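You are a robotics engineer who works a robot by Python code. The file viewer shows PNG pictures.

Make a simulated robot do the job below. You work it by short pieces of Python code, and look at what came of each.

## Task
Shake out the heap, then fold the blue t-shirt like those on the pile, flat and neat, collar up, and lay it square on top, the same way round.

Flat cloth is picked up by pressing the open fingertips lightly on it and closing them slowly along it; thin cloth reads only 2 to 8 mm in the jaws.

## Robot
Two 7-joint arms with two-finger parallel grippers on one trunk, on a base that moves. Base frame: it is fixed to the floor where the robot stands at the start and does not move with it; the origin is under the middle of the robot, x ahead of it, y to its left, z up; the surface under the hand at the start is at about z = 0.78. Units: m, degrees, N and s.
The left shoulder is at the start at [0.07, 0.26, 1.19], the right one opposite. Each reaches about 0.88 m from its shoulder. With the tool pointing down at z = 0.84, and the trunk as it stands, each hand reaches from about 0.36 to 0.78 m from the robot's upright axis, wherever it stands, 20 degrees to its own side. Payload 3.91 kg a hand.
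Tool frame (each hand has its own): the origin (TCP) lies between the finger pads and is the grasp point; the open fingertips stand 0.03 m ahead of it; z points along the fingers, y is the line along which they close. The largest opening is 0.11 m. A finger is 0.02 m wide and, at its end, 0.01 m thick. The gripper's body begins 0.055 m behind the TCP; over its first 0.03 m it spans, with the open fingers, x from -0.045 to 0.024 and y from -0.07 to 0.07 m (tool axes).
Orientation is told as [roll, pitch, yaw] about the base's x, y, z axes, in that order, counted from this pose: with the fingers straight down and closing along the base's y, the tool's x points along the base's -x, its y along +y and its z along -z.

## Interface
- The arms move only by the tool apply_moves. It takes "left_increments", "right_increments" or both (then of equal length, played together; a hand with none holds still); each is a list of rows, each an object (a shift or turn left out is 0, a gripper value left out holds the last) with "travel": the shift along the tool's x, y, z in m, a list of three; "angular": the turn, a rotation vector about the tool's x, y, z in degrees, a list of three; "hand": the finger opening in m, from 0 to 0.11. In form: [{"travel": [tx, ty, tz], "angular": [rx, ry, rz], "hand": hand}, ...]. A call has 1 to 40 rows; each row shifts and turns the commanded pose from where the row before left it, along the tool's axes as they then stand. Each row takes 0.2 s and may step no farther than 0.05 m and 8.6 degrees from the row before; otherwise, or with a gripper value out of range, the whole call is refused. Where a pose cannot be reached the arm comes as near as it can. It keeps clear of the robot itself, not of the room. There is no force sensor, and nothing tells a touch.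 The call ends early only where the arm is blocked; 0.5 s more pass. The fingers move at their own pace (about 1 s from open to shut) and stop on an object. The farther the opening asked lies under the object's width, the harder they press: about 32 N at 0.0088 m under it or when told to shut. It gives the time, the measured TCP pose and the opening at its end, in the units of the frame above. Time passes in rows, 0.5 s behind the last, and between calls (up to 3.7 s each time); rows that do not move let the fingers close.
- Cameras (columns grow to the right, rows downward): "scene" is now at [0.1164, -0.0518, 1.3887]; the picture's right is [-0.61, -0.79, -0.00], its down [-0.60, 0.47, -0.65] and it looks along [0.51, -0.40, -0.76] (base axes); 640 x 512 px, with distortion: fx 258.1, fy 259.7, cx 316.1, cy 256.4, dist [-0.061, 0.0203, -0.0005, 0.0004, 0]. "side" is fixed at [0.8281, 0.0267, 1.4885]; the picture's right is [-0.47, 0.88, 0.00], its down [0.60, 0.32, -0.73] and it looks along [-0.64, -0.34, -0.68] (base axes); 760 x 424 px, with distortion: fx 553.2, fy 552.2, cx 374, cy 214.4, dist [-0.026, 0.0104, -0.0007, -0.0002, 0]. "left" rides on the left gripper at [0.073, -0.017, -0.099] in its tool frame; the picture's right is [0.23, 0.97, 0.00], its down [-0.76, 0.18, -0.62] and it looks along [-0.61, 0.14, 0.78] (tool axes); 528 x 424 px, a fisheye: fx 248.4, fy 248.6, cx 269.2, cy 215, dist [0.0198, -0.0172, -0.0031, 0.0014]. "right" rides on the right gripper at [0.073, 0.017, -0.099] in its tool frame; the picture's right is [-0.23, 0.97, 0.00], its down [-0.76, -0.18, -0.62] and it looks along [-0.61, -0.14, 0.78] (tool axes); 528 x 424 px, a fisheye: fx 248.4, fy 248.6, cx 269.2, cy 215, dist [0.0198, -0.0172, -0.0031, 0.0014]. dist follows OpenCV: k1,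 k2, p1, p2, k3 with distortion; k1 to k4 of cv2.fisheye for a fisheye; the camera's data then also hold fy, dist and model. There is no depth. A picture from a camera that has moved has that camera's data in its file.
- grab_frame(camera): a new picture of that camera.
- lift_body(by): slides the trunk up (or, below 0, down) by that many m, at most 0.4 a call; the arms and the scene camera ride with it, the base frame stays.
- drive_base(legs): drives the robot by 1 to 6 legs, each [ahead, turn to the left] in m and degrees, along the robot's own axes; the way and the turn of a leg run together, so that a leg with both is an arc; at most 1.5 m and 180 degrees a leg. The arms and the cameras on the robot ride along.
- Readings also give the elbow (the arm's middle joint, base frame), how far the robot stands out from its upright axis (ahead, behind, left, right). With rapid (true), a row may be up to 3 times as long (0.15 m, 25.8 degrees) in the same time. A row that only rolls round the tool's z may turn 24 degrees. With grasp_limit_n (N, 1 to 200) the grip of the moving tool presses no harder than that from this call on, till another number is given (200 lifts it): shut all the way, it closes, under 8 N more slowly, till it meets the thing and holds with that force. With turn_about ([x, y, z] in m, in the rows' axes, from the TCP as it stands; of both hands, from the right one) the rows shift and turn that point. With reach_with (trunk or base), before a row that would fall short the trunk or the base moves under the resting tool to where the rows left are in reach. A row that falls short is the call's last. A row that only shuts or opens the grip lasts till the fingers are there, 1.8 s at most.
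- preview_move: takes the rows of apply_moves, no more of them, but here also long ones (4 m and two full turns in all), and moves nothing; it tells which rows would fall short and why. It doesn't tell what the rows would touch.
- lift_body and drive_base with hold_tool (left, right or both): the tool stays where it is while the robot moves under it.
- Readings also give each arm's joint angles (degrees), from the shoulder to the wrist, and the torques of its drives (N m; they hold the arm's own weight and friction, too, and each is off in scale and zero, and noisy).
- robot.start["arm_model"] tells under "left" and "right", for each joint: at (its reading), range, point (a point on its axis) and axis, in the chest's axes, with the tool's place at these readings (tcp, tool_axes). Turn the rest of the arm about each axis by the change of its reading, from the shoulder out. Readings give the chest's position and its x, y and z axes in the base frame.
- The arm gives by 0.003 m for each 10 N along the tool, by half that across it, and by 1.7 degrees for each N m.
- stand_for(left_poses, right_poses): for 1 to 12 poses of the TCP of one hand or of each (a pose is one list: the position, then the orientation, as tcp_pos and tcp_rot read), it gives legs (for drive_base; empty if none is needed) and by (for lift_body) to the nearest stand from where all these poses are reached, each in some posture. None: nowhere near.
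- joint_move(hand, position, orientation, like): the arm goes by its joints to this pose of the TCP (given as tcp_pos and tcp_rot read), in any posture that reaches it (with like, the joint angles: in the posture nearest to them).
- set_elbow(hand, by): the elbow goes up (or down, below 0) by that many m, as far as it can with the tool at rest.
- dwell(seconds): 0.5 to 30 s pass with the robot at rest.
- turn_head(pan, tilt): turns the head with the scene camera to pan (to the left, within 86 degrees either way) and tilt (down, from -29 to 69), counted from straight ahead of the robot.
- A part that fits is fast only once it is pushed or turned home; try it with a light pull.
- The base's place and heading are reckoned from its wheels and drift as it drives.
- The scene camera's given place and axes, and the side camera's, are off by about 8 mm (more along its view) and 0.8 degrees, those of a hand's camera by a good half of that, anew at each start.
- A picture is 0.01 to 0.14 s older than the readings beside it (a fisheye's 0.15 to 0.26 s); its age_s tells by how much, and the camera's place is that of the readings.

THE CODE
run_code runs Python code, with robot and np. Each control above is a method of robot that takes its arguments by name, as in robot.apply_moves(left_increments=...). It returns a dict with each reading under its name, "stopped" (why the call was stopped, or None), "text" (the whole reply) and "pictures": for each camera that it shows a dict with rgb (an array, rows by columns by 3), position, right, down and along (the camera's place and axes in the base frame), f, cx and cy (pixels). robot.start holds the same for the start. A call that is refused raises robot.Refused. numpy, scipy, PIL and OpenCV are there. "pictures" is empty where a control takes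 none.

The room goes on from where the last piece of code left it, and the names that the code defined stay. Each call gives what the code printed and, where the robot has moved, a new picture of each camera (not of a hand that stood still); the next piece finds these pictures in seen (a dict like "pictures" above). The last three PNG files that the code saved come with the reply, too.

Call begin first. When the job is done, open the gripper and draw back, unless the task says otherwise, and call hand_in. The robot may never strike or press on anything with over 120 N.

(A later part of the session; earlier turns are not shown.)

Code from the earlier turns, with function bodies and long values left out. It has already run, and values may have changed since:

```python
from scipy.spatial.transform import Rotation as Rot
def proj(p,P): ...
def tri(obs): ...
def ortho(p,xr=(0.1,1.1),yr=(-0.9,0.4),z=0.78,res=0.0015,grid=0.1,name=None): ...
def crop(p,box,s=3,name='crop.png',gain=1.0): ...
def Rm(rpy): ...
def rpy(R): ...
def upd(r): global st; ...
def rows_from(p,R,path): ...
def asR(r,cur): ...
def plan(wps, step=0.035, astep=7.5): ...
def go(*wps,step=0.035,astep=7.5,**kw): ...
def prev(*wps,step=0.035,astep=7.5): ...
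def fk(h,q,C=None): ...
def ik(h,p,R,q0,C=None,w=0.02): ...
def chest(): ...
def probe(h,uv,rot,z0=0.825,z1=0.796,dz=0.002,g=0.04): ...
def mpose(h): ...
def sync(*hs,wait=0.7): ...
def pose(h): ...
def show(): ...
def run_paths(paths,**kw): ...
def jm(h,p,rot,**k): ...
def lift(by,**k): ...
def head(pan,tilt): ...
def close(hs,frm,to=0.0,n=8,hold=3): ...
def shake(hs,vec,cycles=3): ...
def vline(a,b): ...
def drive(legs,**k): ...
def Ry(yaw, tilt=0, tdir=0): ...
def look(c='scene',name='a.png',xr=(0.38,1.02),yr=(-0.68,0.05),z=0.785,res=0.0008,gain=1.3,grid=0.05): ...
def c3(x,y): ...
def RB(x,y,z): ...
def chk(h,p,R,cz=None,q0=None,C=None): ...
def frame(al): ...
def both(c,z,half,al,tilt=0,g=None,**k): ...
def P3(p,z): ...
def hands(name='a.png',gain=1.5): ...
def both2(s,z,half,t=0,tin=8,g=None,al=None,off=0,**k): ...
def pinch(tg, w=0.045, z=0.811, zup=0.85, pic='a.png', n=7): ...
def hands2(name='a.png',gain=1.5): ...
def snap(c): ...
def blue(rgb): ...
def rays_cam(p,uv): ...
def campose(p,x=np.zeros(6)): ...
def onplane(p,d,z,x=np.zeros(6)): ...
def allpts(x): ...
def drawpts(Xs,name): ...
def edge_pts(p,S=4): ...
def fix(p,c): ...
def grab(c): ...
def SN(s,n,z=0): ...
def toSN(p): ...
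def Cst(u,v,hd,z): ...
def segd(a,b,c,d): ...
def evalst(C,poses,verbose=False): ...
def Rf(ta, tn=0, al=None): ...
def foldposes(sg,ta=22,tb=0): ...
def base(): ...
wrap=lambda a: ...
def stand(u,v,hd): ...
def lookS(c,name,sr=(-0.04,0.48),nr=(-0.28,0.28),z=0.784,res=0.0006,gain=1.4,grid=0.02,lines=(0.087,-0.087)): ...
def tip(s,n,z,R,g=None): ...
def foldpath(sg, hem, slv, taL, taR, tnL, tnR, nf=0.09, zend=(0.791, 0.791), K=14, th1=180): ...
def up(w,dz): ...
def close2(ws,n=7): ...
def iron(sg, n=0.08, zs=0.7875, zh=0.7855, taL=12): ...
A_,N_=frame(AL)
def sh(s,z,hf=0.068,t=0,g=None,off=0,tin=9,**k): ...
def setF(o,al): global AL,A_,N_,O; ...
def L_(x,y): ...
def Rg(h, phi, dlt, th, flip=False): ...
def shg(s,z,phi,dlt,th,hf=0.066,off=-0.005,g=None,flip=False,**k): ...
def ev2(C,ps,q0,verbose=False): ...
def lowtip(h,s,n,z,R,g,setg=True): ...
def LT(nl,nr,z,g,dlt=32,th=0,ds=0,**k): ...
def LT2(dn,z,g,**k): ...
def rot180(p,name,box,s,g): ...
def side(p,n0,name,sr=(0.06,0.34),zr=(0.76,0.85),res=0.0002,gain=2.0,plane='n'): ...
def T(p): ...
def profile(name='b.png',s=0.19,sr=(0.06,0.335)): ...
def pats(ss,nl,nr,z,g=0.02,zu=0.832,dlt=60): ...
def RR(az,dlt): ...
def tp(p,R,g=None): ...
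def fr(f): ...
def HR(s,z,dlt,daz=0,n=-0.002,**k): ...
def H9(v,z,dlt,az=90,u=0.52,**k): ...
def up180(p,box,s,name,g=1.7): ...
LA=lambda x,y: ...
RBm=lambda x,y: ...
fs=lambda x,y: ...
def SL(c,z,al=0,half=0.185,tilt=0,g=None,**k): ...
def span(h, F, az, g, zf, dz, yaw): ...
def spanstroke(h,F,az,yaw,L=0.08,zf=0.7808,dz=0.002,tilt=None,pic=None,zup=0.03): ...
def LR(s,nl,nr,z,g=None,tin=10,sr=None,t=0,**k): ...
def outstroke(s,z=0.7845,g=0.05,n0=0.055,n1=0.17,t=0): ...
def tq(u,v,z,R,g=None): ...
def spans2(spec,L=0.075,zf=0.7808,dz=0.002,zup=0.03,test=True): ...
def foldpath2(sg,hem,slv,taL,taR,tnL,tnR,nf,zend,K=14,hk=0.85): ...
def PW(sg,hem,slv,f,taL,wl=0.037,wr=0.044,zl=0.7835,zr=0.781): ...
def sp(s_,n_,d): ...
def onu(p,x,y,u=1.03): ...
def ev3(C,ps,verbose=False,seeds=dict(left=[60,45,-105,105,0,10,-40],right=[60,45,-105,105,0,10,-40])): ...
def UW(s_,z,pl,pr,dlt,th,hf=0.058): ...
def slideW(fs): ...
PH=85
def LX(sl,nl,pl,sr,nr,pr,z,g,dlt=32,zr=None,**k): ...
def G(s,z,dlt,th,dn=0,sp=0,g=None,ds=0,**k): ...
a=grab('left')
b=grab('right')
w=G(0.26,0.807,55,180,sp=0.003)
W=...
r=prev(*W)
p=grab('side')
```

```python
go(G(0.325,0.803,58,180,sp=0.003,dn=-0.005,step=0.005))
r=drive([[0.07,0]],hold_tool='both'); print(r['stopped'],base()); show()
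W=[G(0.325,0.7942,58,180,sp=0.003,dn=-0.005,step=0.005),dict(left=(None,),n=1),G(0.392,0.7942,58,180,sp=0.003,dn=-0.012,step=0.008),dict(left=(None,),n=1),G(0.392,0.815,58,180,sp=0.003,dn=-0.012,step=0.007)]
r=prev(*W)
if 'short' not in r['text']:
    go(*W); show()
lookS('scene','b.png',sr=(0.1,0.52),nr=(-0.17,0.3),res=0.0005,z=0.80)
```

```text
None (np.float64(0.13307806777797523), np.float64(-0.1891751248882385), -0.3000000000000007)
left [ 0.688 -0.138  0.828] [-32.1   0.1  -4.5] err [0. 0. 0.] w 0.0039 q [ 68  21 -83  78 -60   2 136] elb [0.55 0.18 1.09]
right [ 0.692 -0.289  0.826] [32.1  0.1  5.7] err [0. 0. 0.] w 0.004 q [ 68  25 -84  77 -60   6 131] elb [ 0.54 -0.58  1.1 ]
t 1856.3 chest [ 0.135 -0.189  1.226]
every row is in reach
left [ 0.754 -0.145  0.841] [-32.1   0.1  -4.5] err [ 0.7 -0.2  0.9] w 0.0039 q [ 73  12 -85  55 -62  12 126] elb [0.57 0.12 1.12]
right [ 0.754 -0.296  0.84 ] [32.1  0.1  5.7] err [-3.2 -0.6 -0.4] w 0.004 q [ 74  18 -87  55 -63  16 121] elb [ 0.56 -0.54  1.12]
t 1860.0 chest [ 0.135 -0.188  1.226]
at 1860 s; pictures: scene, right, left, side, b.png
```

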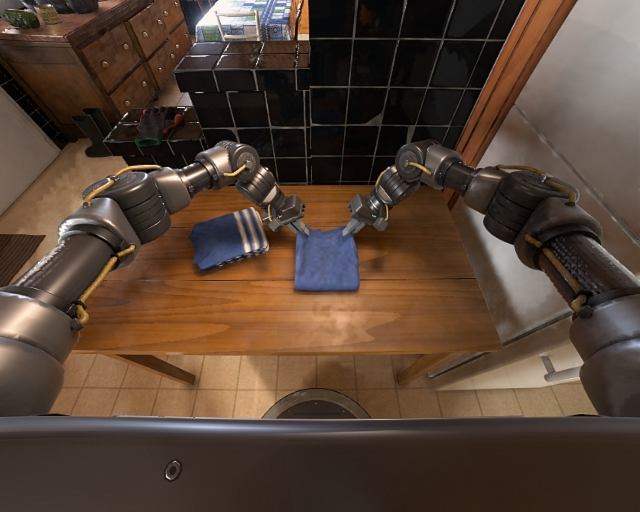

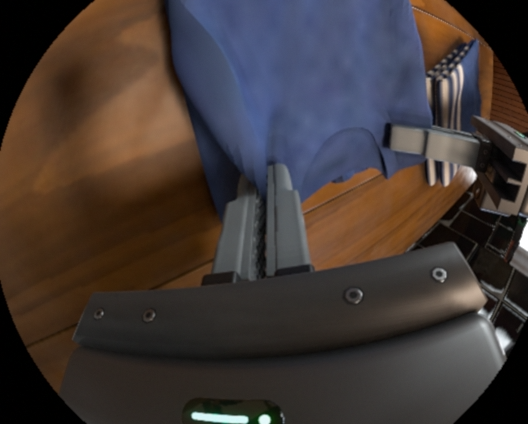

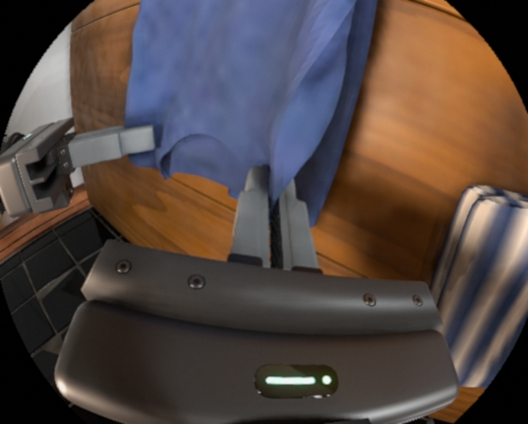

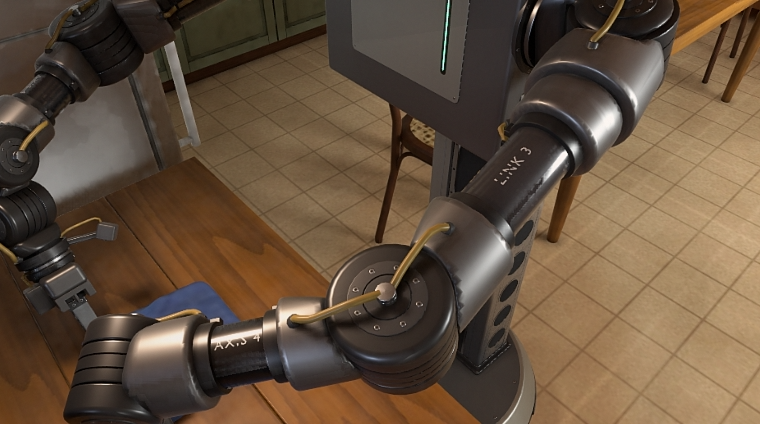

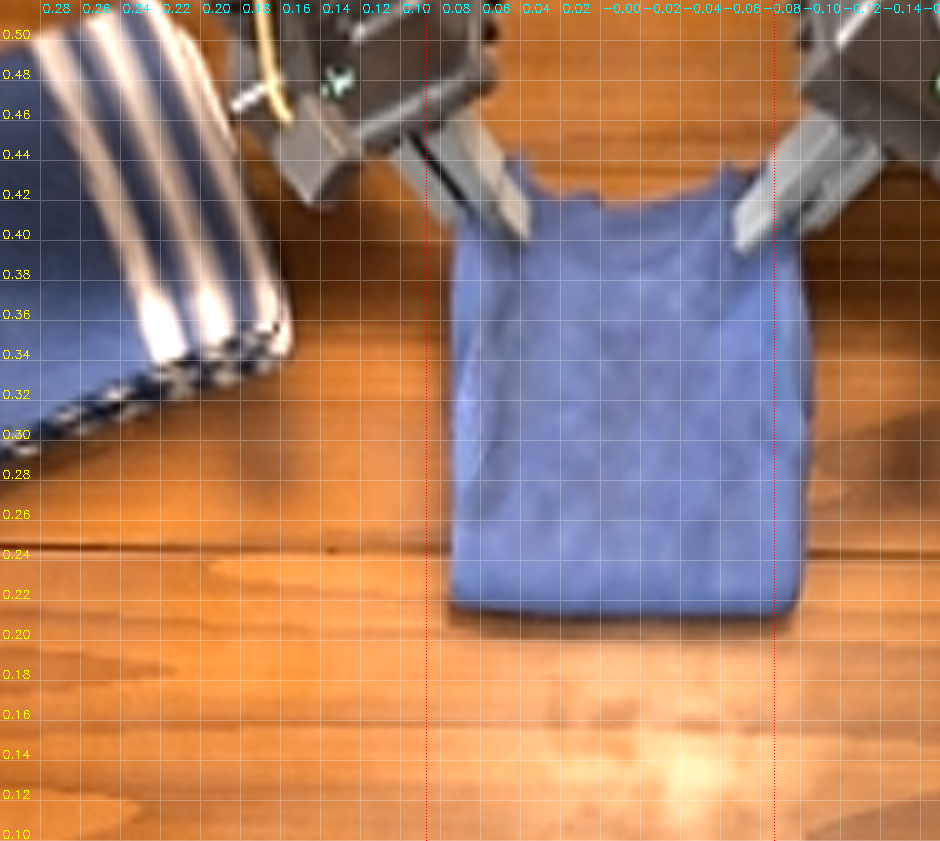

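```python
DN=-0.012
def Gd(s,z,dlt,th,**k): return G(s,z,dlt,th,sp=0.002,dn=DN,**k)
W=[Gd(0.377,0.858,46,162),Gd(0.35,0.895,34,143)]
r=prev(*W,step=0.012,astep=6); assert 'short' not in r['text']
go(*W,step=0.012,astep=6); show()
for (s_,z_,d_,t_) in [(0.305,0.932,24,124),(0.26,0.952,16,106),(0.21,0.957,12,88)]:
    r=drive([[-0.045,0]]); print(r['stopped'],np.round(base(),3))
    w=Gd(s_,z_,d_,t_); r=prev(w); assert 'short' not in r['text']
    go(w,step=0.012,astep=6); show()
p=grab('side'); crop(p,(60,150,370,424),4.5,'c.png',1.7)
```

```text
every row is in reach
left [ 0.712 -0.141  0.913] [-46.5 -28.5 -27.8] err [-0.3 -2.3 -0.2] w 0.004 q [ 69  28 -81  80 -48  20 100] elb [0.54 0.22 1.11]
right [ 0.715 -0.304  0.913] [ 46.6 -28.6  28.5] err [-0.5 -0.9  0.4] w 0.004 q [ 70  33 -80  77 -52  26  94] elb [ 0.52 -0.63  1.12]
t 1862.2 chest [ 0.136 -0.189  1.228]
None [ 0.093 -0.19  -0.5  ]
every row is in reach
left [ 0.668 -0.139  0.946] [-46.2 -46.5 -36.9] err [ 1.  -3.  -0.1] w 0.004 q [ 68  32 -79  83 -41  25  85] elb [0.48 0.24 1.11]
right [ 0.671 -0.307  0.947] [ 46.4 -46.8  38. ] err [ 0.8 -0.4  0.7] w 0.0039 q [ 69  36 -79  80 -46  33  78] elb [ 0.46 -0.65  1.12]
t 1866.4 chest [ 0.09  -0.188  1.228]
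None [ 0.042 -0.186 -0.3  ]
every row is in reach
left [ 0.622 -0.136  0.963] [-35.9 -63.6 -51.9] err [ 0.7 -0.8  0.3] w 0.004 q [ 67  34 -79  85 -34  28  69] elb [0.42 0.26 1.1 ]
right [ 0.624 -0.307  0.964] [ 35.2 -63.8  53.3] err [-0.8  1.6  0.8] w 0.0039 q [ 67  39 -78  82 -39  36  64] elb [ 0.4  -0.66  1.11]
t 1870.6 chest [ 0.046 -0.188  1.229]
None [ 0.    -0.185 -0.5  ]
every row is in reach
left [ 0.568 -0.136  0.965] [  5.8 -72.8 -95.2] err [-2.5 -0.7 -0.8] w 0.004 q [ 65  36 -80  88 -28  28  53] elb [0.37 0.27 1.1 ]
right [ 0.572 -0.309  0.966] [ -6.9 -73.   97.5] err [-1.4  0.2  0.1] w 0.0039 q [ 65  41 -78  84 -32  38  48] elb [ 0.35 -0.67  1.1 ]
t 1874.9 chest [ 0.001 -0.187  1.228]
at 1876 s; pictures: scene, right, left, side, c.png
```

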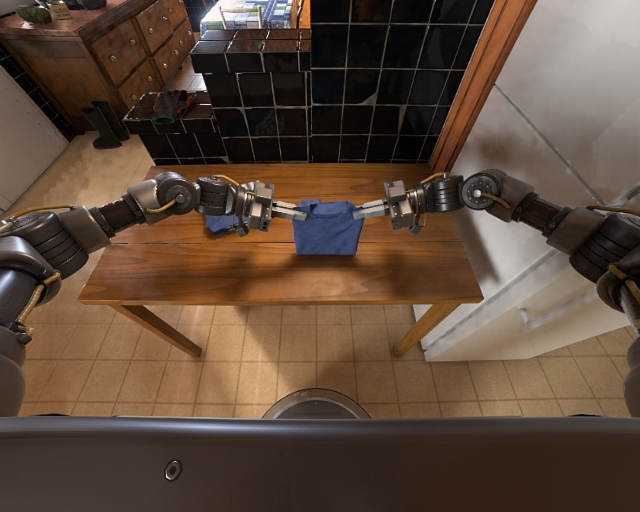

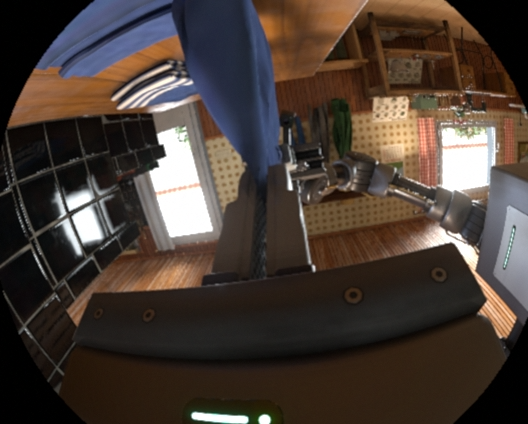

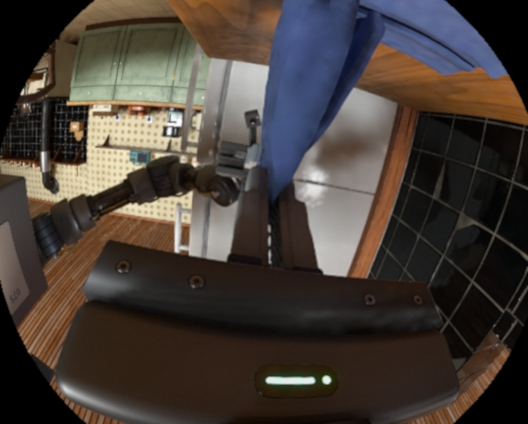

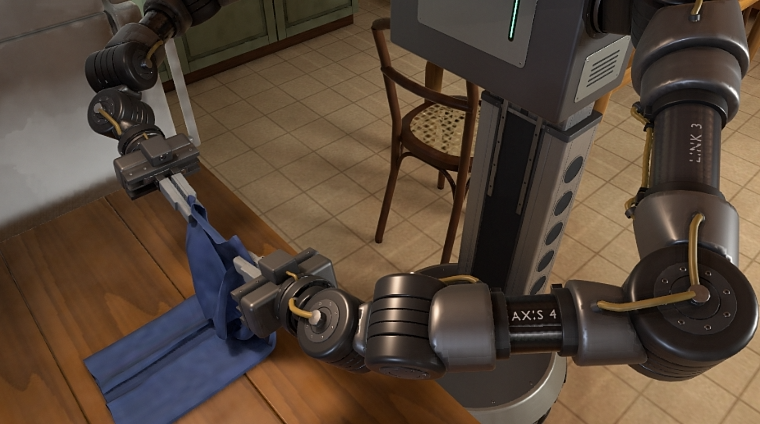

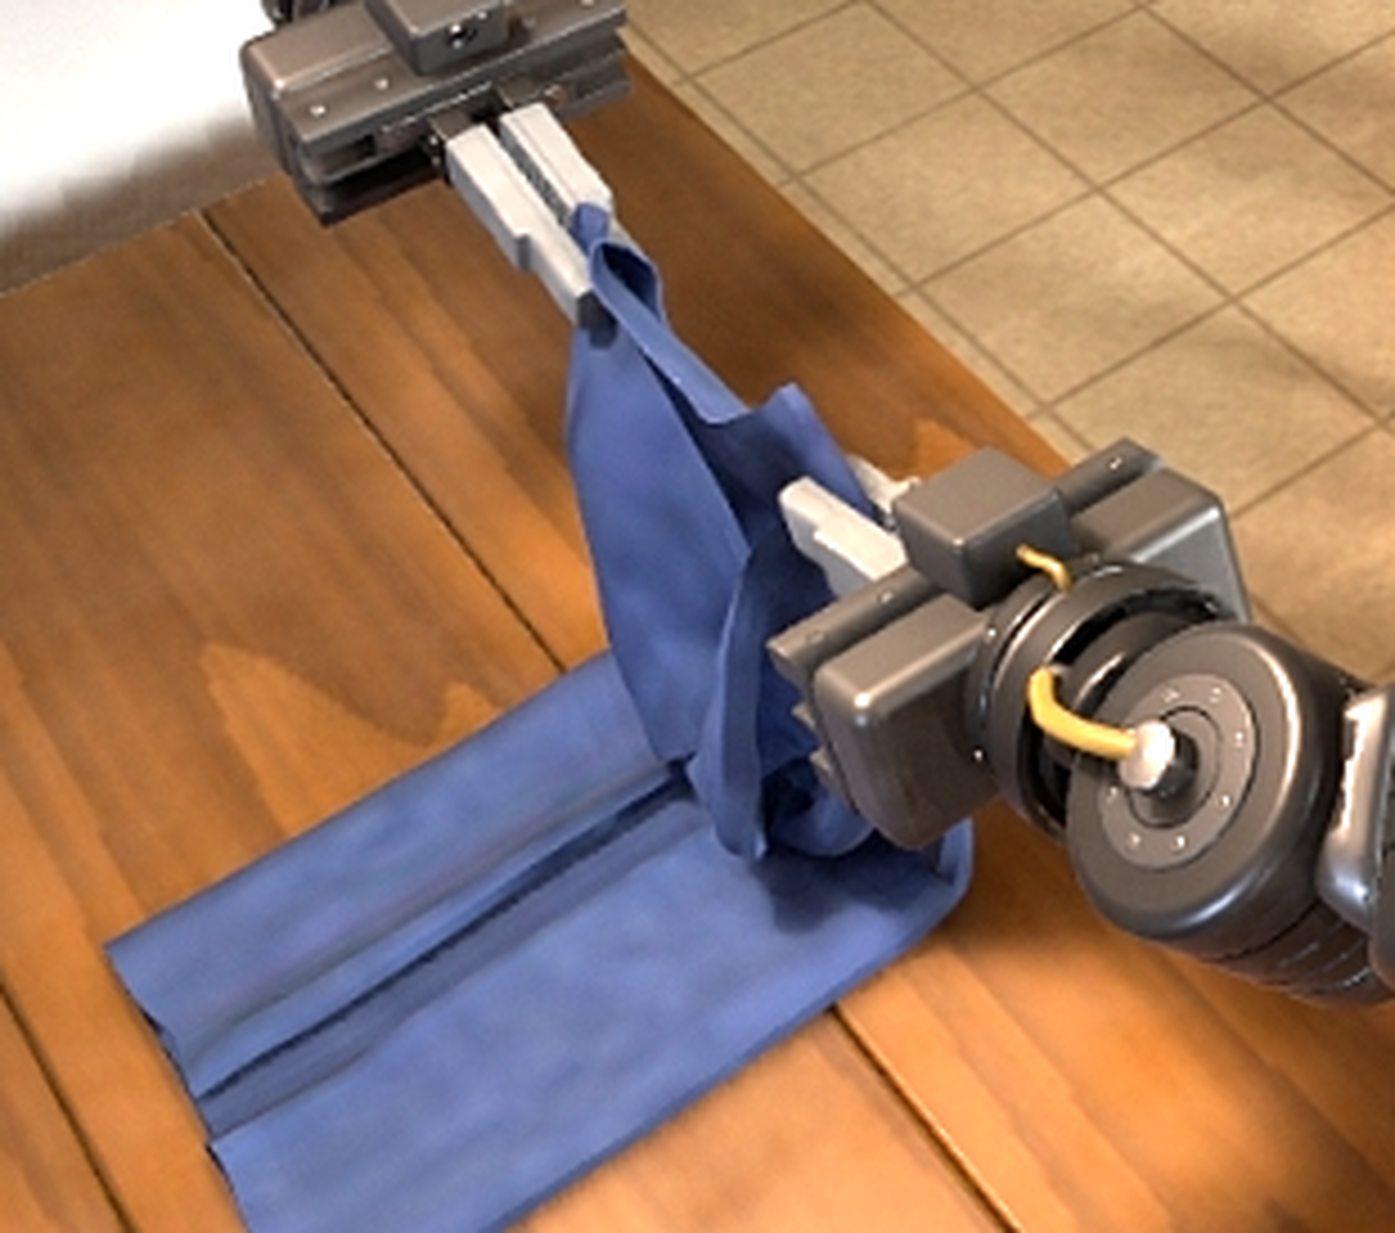

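```python
def Gr(s,z,dlt,th,roll,dn=0,sp=0.002,**k):
    w=G(s,z,dlt,th,sp=sp,dn=DN+dn)
    c=(w['left'][0]+w['right'][0])/2
    # roll about the normal of the hanging plate: left hand goes up
    ax=Rot.from_rotvec(N_*np.radians(th)).as_matrix()@np.array([0,0,1.])
    Q=Rot.from_rotvec(ax*np.radians(roll)).as_matrix()
    return dict({h:(c+Q@(w[h][0]-c),Q@w[h][1],None) for h in w},**k)
w=Gr(0.17,0.945,14,76,20,dn=-0.035); print(w['left'][0],w['right'][0])
W=[w,Gr(0.125,0.92,18,56,20,dn=-0.03)]
r=prev(*W); assert 'short' not in r['text']
for q in W: print(ev3(Cst(0.001,-0.187,-0.5,1.228),[q],True,seeds=dict(left=[65,36,-80,88,-28,28,53],right=[65,41,-78,84,-32,38,48])))
```

```text
[ 0.523 -0.176  0.984] [ 0.541 -0.339  0.926]
every row is in reach
left [ 0.523 -0.176  0.984] [ 74.  32. -80. 106. -44.  -1.  59.] 0.55 0.0 elb [0.4  0.25 1.14] wr [ 0.5  -0.03  1.1 ]
right [ 0.541 -0.339  0.926] [ 51.  39. -68.  74. -34.  57.  22.] 0.5 0.0 elb [ 0.31 -0.67  1.04] wr [ 0.55 -0.53  0.92]
[0.55, 0.5, 0.55, 0.52]
left [ 0.468 -0.172  0.956] [ 65.  35. -78. 120. -43. -20.  44.] 0.66 0.0 elb [0.38 0.26 1.1 ] wr [ 0.43 -0.03  1.07]
right [ 0.504 -0.334  0.907] [ 52.  42. -73.  80. -37.  53.  -1.] 0.5 0.0 elb [ 0.31 -0.68  1.05] wr [ 0.53 -0.52  0.93]
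[0.66, 0.5, 0.53, 0.52]
at 1876 s; pictures: scene, side
```

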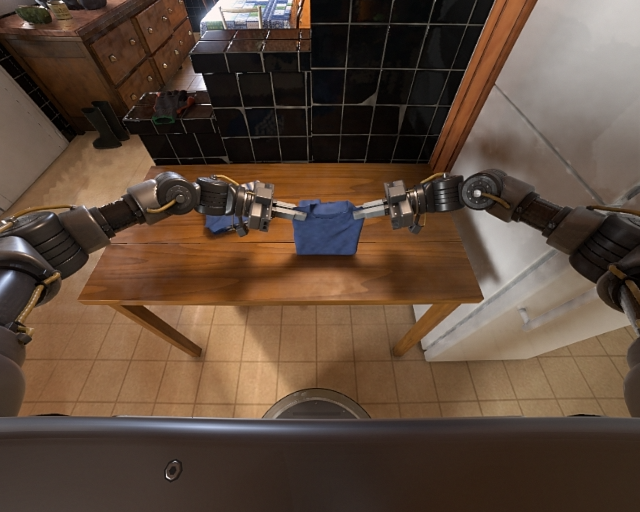

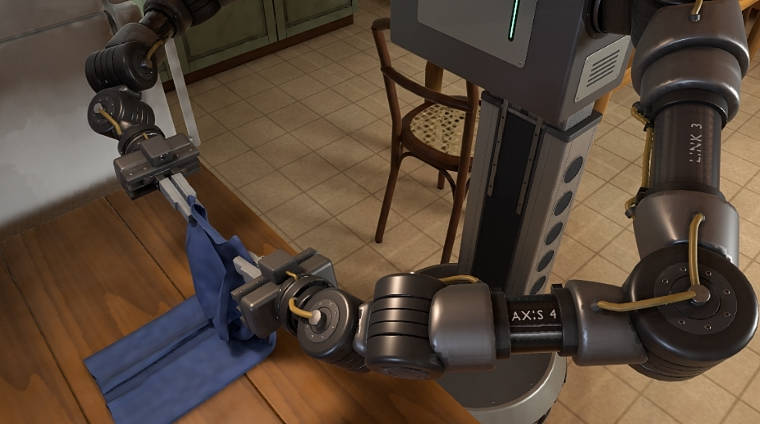

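```python
def Gr(s,z,dlt,th,roll,sp=0.002,n0=-0.04,**k):
    w=G(s,z,dlt,th,sp=sp,dn=DN)
    c=SN(s,n0,0.79)
    Q=Rot.from_rotvec(A_*np.radians(roll)).as_matrix()
    return dict({h:(c+Q@(w[h][0]-c),Q@w[h][1],None) for h in w},**k)
W=[Gr(0.195,0.953,16,84,20),Gr(0.15,0.94,20,66,22)]
for q in W: print(ev3(Cst(0.001,-0.187,-0.5,1.228),[q],True,seeds=dict(left=[65,36,-80,88,-28,28,53],right=[65,41,-78,84,-32,38,48])))
r=prev(*W); assert 'short' not in r['text']
go(W[0],step=0.012,astep=5); show()
p=grab('side'); crop(p,(100,150,370,424),4,'a.png',1.8)
go(W[1],step=0.012,astep=5); show()
p=grab('side'); crop(p,(100,150,370,424),4,'b.png',1.8)
```

```text
left [ 0.556 -0.202  0.991] [ 80.  25. -85.  93. -45.   9.  64.] 0.58 0.0 elb [0.43 0.2  1.17] wr [ 0.55 -0.06  1.12]
right [ 0.559 -0.365  0.932] [ 51.  42. -67.  74. -34.  56.  32.] 0.48 0.0 elb [ 0.31 -0.68  1.05] wr [ 0.56 -0.55  0.94]
[0.58, 0.48, 0.56, 0.52]
left [ 0.51  -0.206  0.982] [ 82.  25. -88. 104. -47.  -0.  54.] 0.6 0.0 elb [0.43 0.2  1.18] wr [ 0.5  -0.08  1.12]
right [ 0.513 -0.365  0.918] [ 43.  46. -62.  85. -32.  48.  15.] 0.42 0.0 elb [ 0.27 -0.7   1.03] wr [ 0.51 -0.55  0.93]
[0.6, 0.42, 0.51, 0.52]
every row is in reach
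left [ 0.555 -0.201  0.992] [  7.  -49.  -98.2] err [-0.3  1.4  0.8] w 0.004 q [ 80  25 -85  93 -45   9  63] elb [0.42 0.2  1.17]
right [ 0.56  -0.364  0.933] [-81.5 -84.  171.2] err [1.  0.4 0.8] w 0.0039 q [ 54  43 -74  75 -22  57  39] elb [ 0.31 -0.68  1.06]
t 1878.0 chest [-0.    -0.186  1.228]
left [ 0.51  -0.205  0.985] [  21.8  -38.4 -119.6] err [0.2 0.3 2.5] w 0.004 q [ 83  25 -90 104 -46   0  55] elb [0.43 0.2  1.18]
right [ 0.514 -0.365  0.918] [-83.5 -66.3 172.8] err [ 1.  -0.5  0.4] w 0.0039 q [ 51  49 -78  86 -15  50  24] elb [ 0.28 -0.71  1.06]
t 1880.1 chest [-0.    -0.187  1.228]
at 1881 s; pictures: scene, right, left, side, a.png, b.png
```

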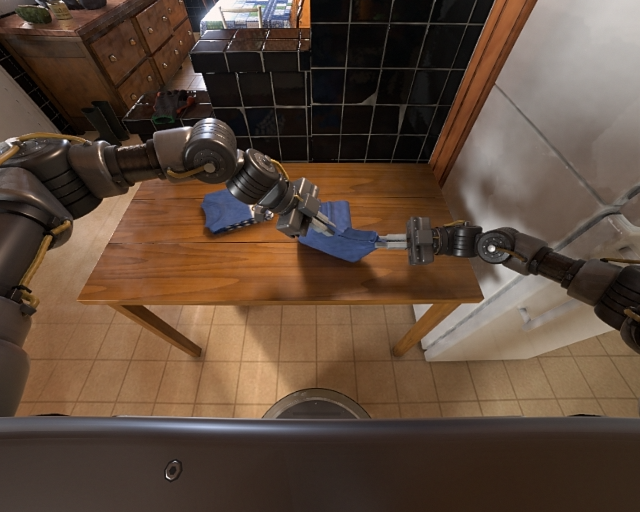

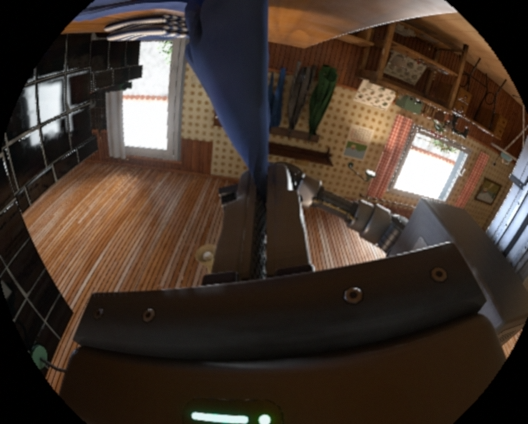

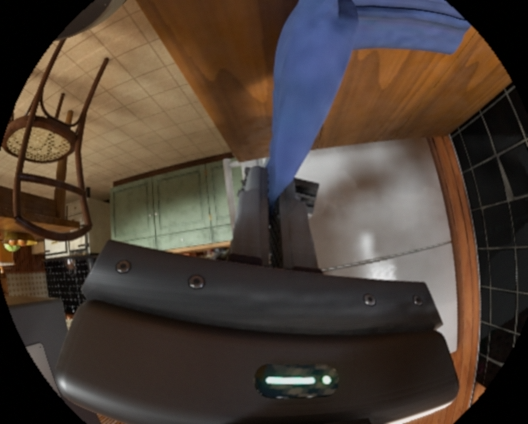

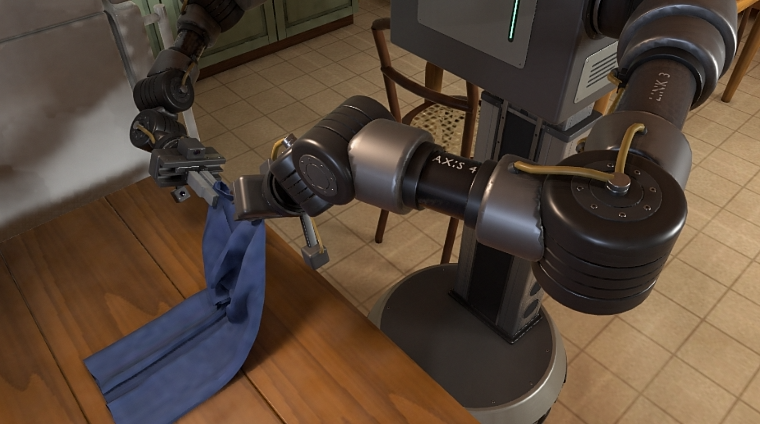

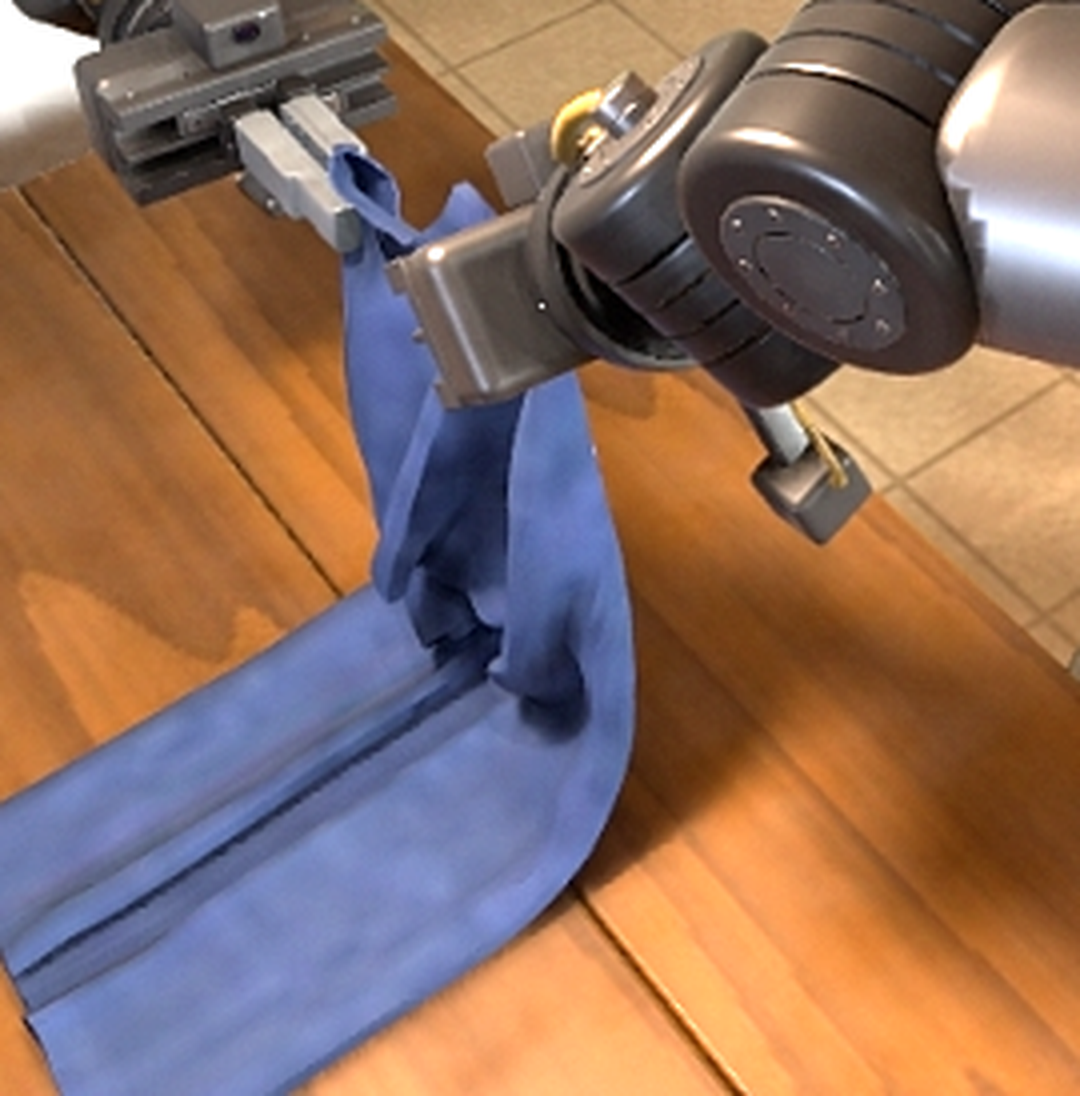

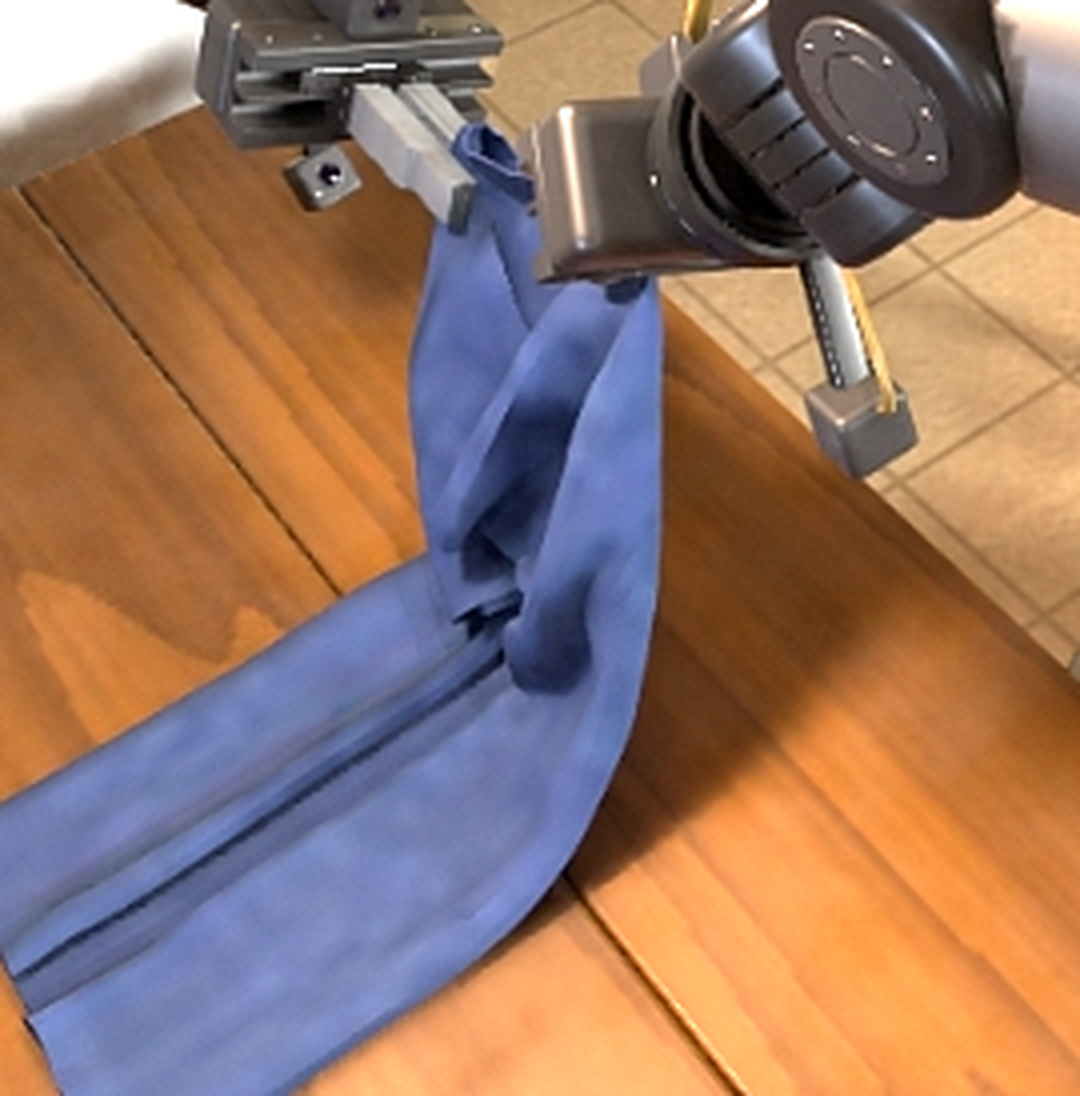

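```python
W=[Gr(0.105,0.91,24,48,22),Gr(0.068,0.868,28,30,14)]
for q in W: print(ev3(Cst(0.001,-0.187,-0.5,1.228),[q],True,seeds=dict(left=[83,25,-90,104,-46,0,55],right=[51,49,-78,86,-15,50,24])))
r=prev(*W); assert 'short' not in r['text']
go(W[0],step=0.012,astep=5); show()
p=grab('side'); crop(p,(150,150,400,400),4.5,'a.png',1.8)
go(W[1],step=0.012,astep=5); show()
p=grab('side'); crop(p,(150,150,400,400),4.5,'b.png',1.8)
lookS('scene','c.png',sr=(0.0,0.46),nr=(-0.2,0.2),res=0.0005,z=0.80)
```

```text
left [ 0.464 -0.196  0.955] [ 80.  26. -90. 113. -48. -10.  41.] 0.61 0.0 elb [0.42 0.21 1.17] wr [ 0.45 -0.07  1.1 ]
right [ 0.468 -0.354  0.892] [ 35.  49. -59.  94. -31.  40.  -4.] 0.4 0.0 elb [ 0.24 -0.72  1.02] wr [ 0.46 -0.54  0.91]
[0.61, 0.4, 0.46, 0.51]
left [ 0.427 -0.165  0.907] [ 64.  34. -83. 119. -46. -16.  12.] 0.65 0.0 elb [0.37 0.26 1.09] wr [ 0.41 -0.03  1.04]
right [ 0.43  -0.328  0.866] [ 33.  50. -60. 104. -33.  23. -22.] 0.44 0.0 elb [ 0.22 -0.72  1.01] wr [ 0.42 -0.51  0.92]
[0.65, 0.44, 0.42, 0.5]
every row is in reach
left [ 0.463 -0.195  0.957] [  30.2  -27.7 -136.4] err [-1.8  1.1  1.4] w 0.004 q [ 82  26 -93 114 -46  -9  43] elb [0.42 0.21 1.18]
right [ 0.466 -0.352  0.893] [-81.3 -49.1 171.1] err [-1.9  1.5  1. ] w 0.0039 q [ 48  52 -83  95 -10  42   5] elb [ 0.26 -0.73  1.06]
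t 1882.0 chest [-0.    -0.187  1.228]
left [ 0.424 -0.166  0.909] [  41.9  -19.9 -153.3] err [-2.2 -1.   1.8] w 0.004 q [ 74  34 -98 120 -35 -15  15] elb [0.39 0.26 1.13]
right [ 0.431 -0.328  0.864] [-70.9 -29.6 167.1] err [ 0.5  0.1 -1.9] w 0.0039 q [ 50  53 -89 105 -13  25 -14] elb [ 0.26 -0.73  1.07]
t 1885.0 chest [-0.    -0.187  1.228]
at 1885 s; pictures: scene, right, left, side, a.png, b.png, c.png
```

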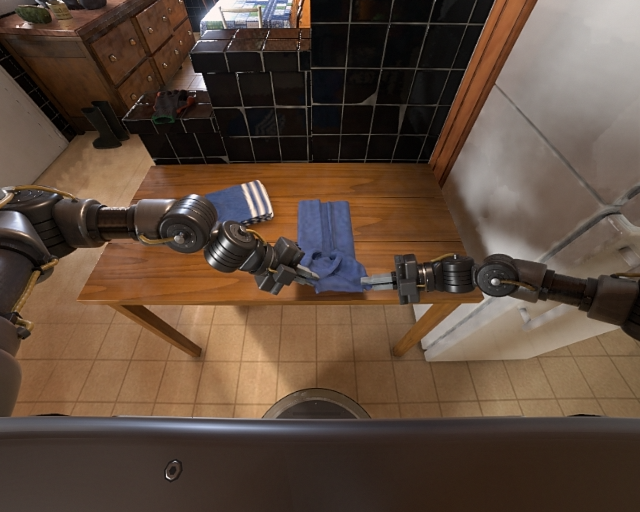

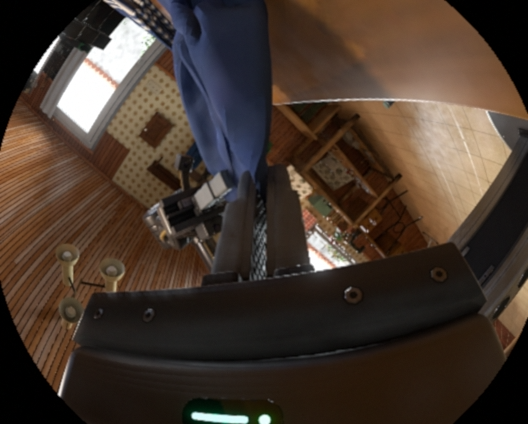

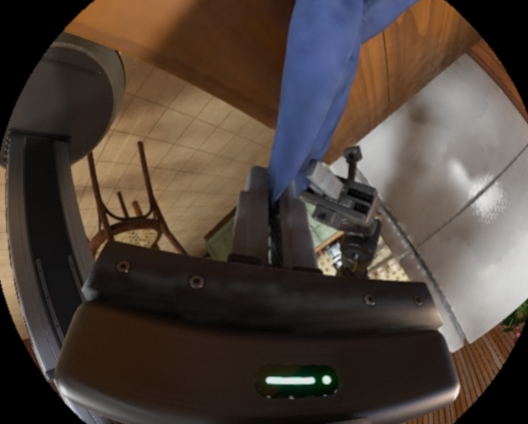

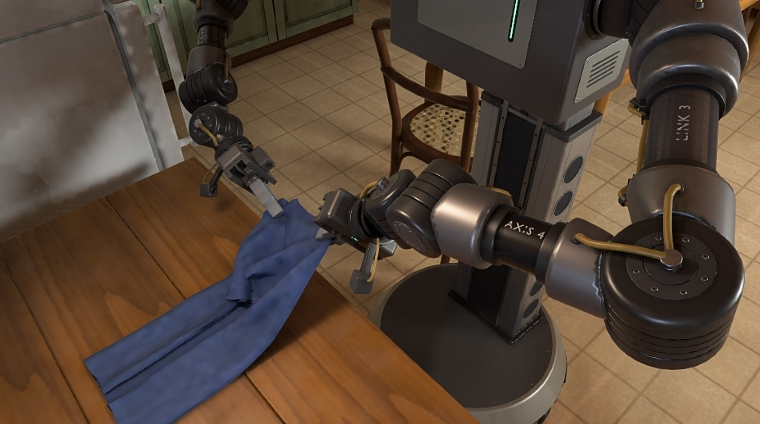

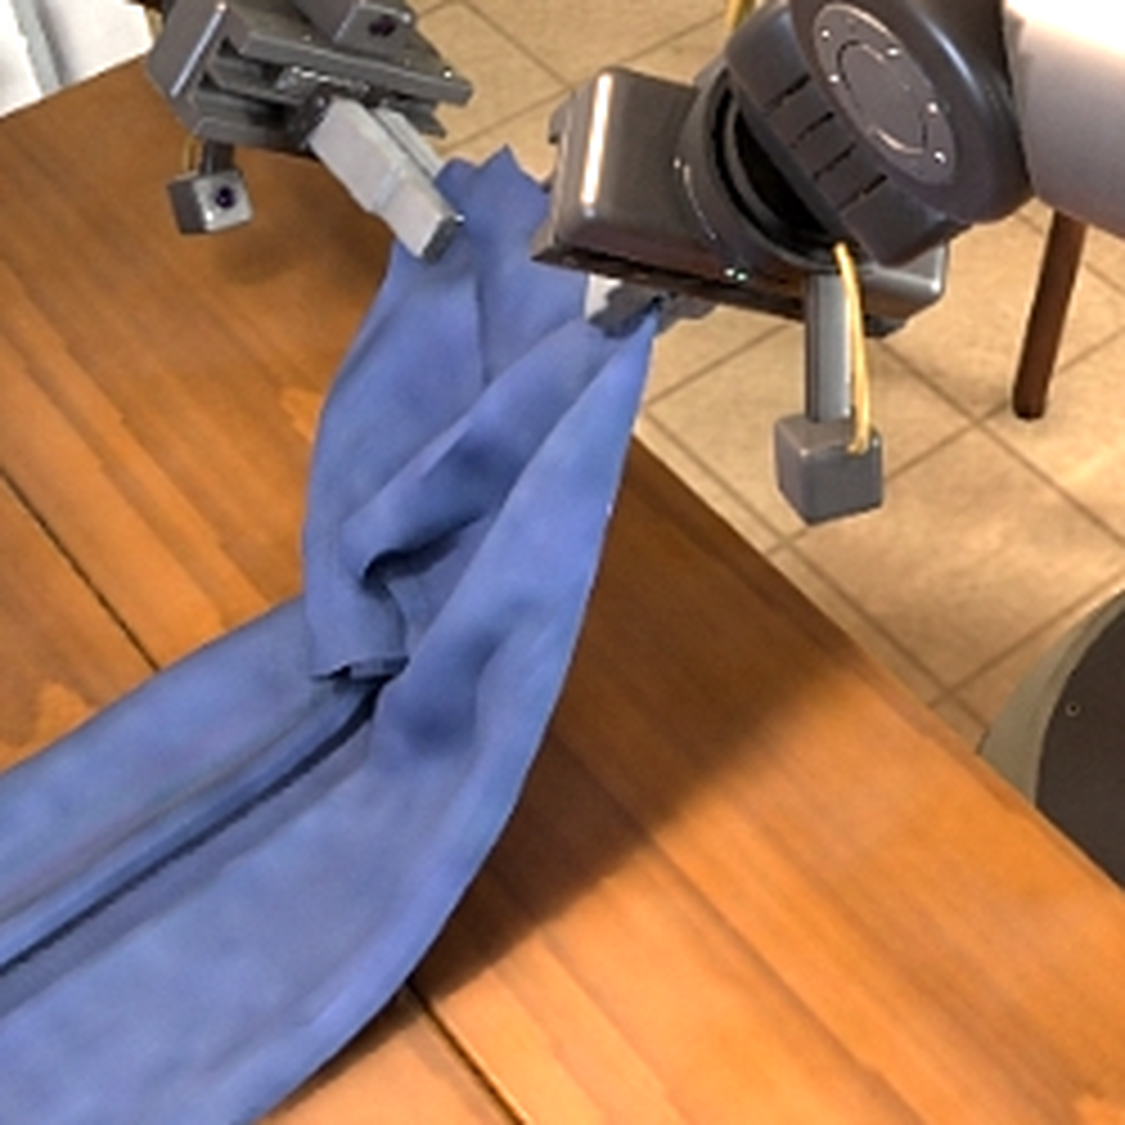

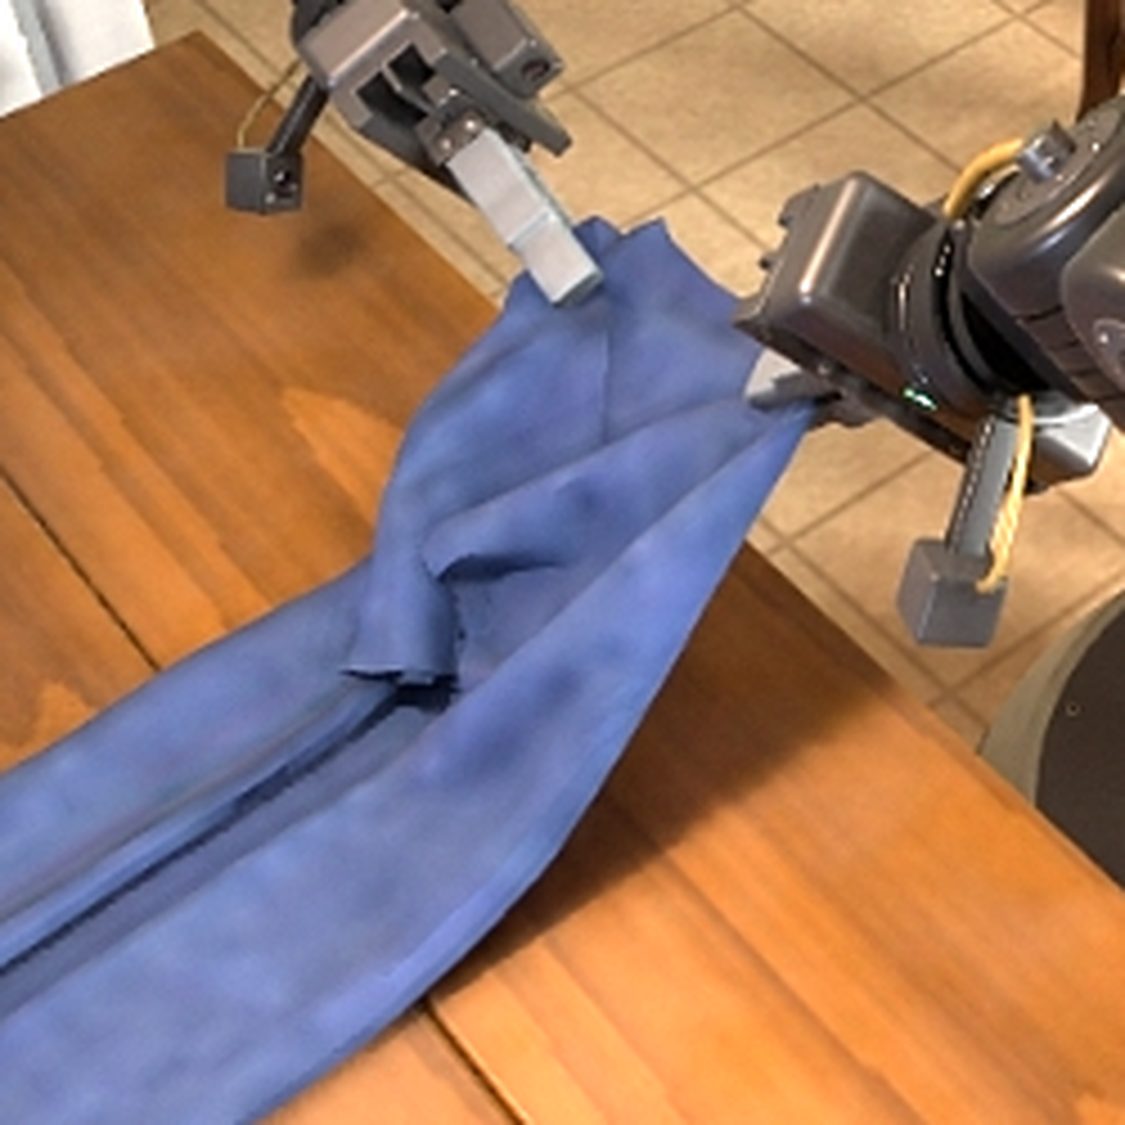

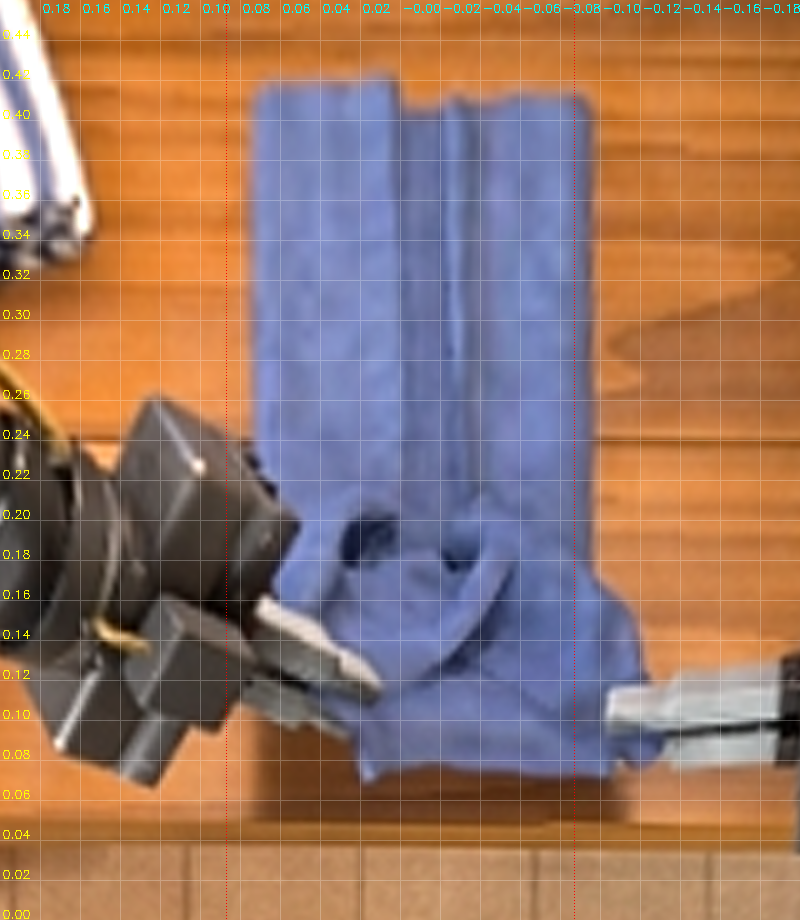

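```python
W=[Gr(0.05,0.83,28,16,5),Gd(0.041,0.80,30,5),Gd(0.038,0.783,32,0)]
r=prev(*W); assert 'short' not in r['text']
go(*W,step=0.010,astep=5); show()
def LY(dn,z,g,**k): return LX(0.037,0.0575+DN+dn,85,0.039,-0.0635+DN-dn,85,z,g,**k)
go(LY(0,0.78,0.012),LY(0,0.779,0.024),LY(0,0.778,0.04),dict(left=(None,),n=2),LY(0.005,0.755,0.07,step=0.007),LY(0.055,0.745,0.08,step=0.01),LY(0.07,0.80,0.08,step=0.02)); show()
go(shg(0.03,0.90,PH,65,0,hf=0.13,off=-0.015,g=0.07)); show()
p=grab('side'); crop(p,(150,200,400,400),5,'a.png',1.8)
lookS('scene','c.png',sr=(-0.02,0.46),nr=(-0.2,0.2),res=0.0005,z=0.79)
```

```text
every row is in reach
left [ 0.394 -0.139  0.799] [  57.9    0.  -174.7] err [-2.1  1.   0.4] w 0.004 q [  54   40 -103  109  -10   -4  -42] elb [0.32 0.29 1.04]
right [ 0.4   -0.308  0.799] [-58.1   0.2 175.5] err [-0.1 -0.4  0.3] w 0.004 q [ 52  48 -98 108 -15   6 -46] elb [ 0.28 -0.71  1.06]
t 1888.5 chest [ 0.    -0.187  1.229]
left [ 0.396 -0.088  0.853] [  57.9    0.  -174.6] err [-2.   1.4  2.8] w 0.0797 q [  60   50 -102  118  -14   -2  -38] elb [0.3  0.34 1.09]
right [ 0.4   -0.359  0.85 ] [-57.8   0.1 175.5] err [-1.9 -0.8  0.6] w 0.08 q [ 58  58 -97 114 -20  10 -44] elb [ 0.26 -0.76  1.1 ]
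t 1892.1 chest [ 0.    -0.186  1.229]
left [ 0.39  -0.081  0.927] [  25.2    0.  -174.4] err [ 0.3 -0.3 -0.5] w 0.0697 q [  90   34 -105  132  -53  -15    7] elb [0.4  0.26 1.22]
right [ 0.392 -0.366  0.926] [-25.1   0.5 175.4] err [-0.3 -0.2 -1.1] w 0.07 q [ 85  47 -99 132 -58  -9  -6] elb [ 0.34 -0.71  1.2 ]
t 1893.6 chest [-0.    -0.187  1.23 ]
at 1894 s; pictures: scene, right, left, side, a.png, c.png
```

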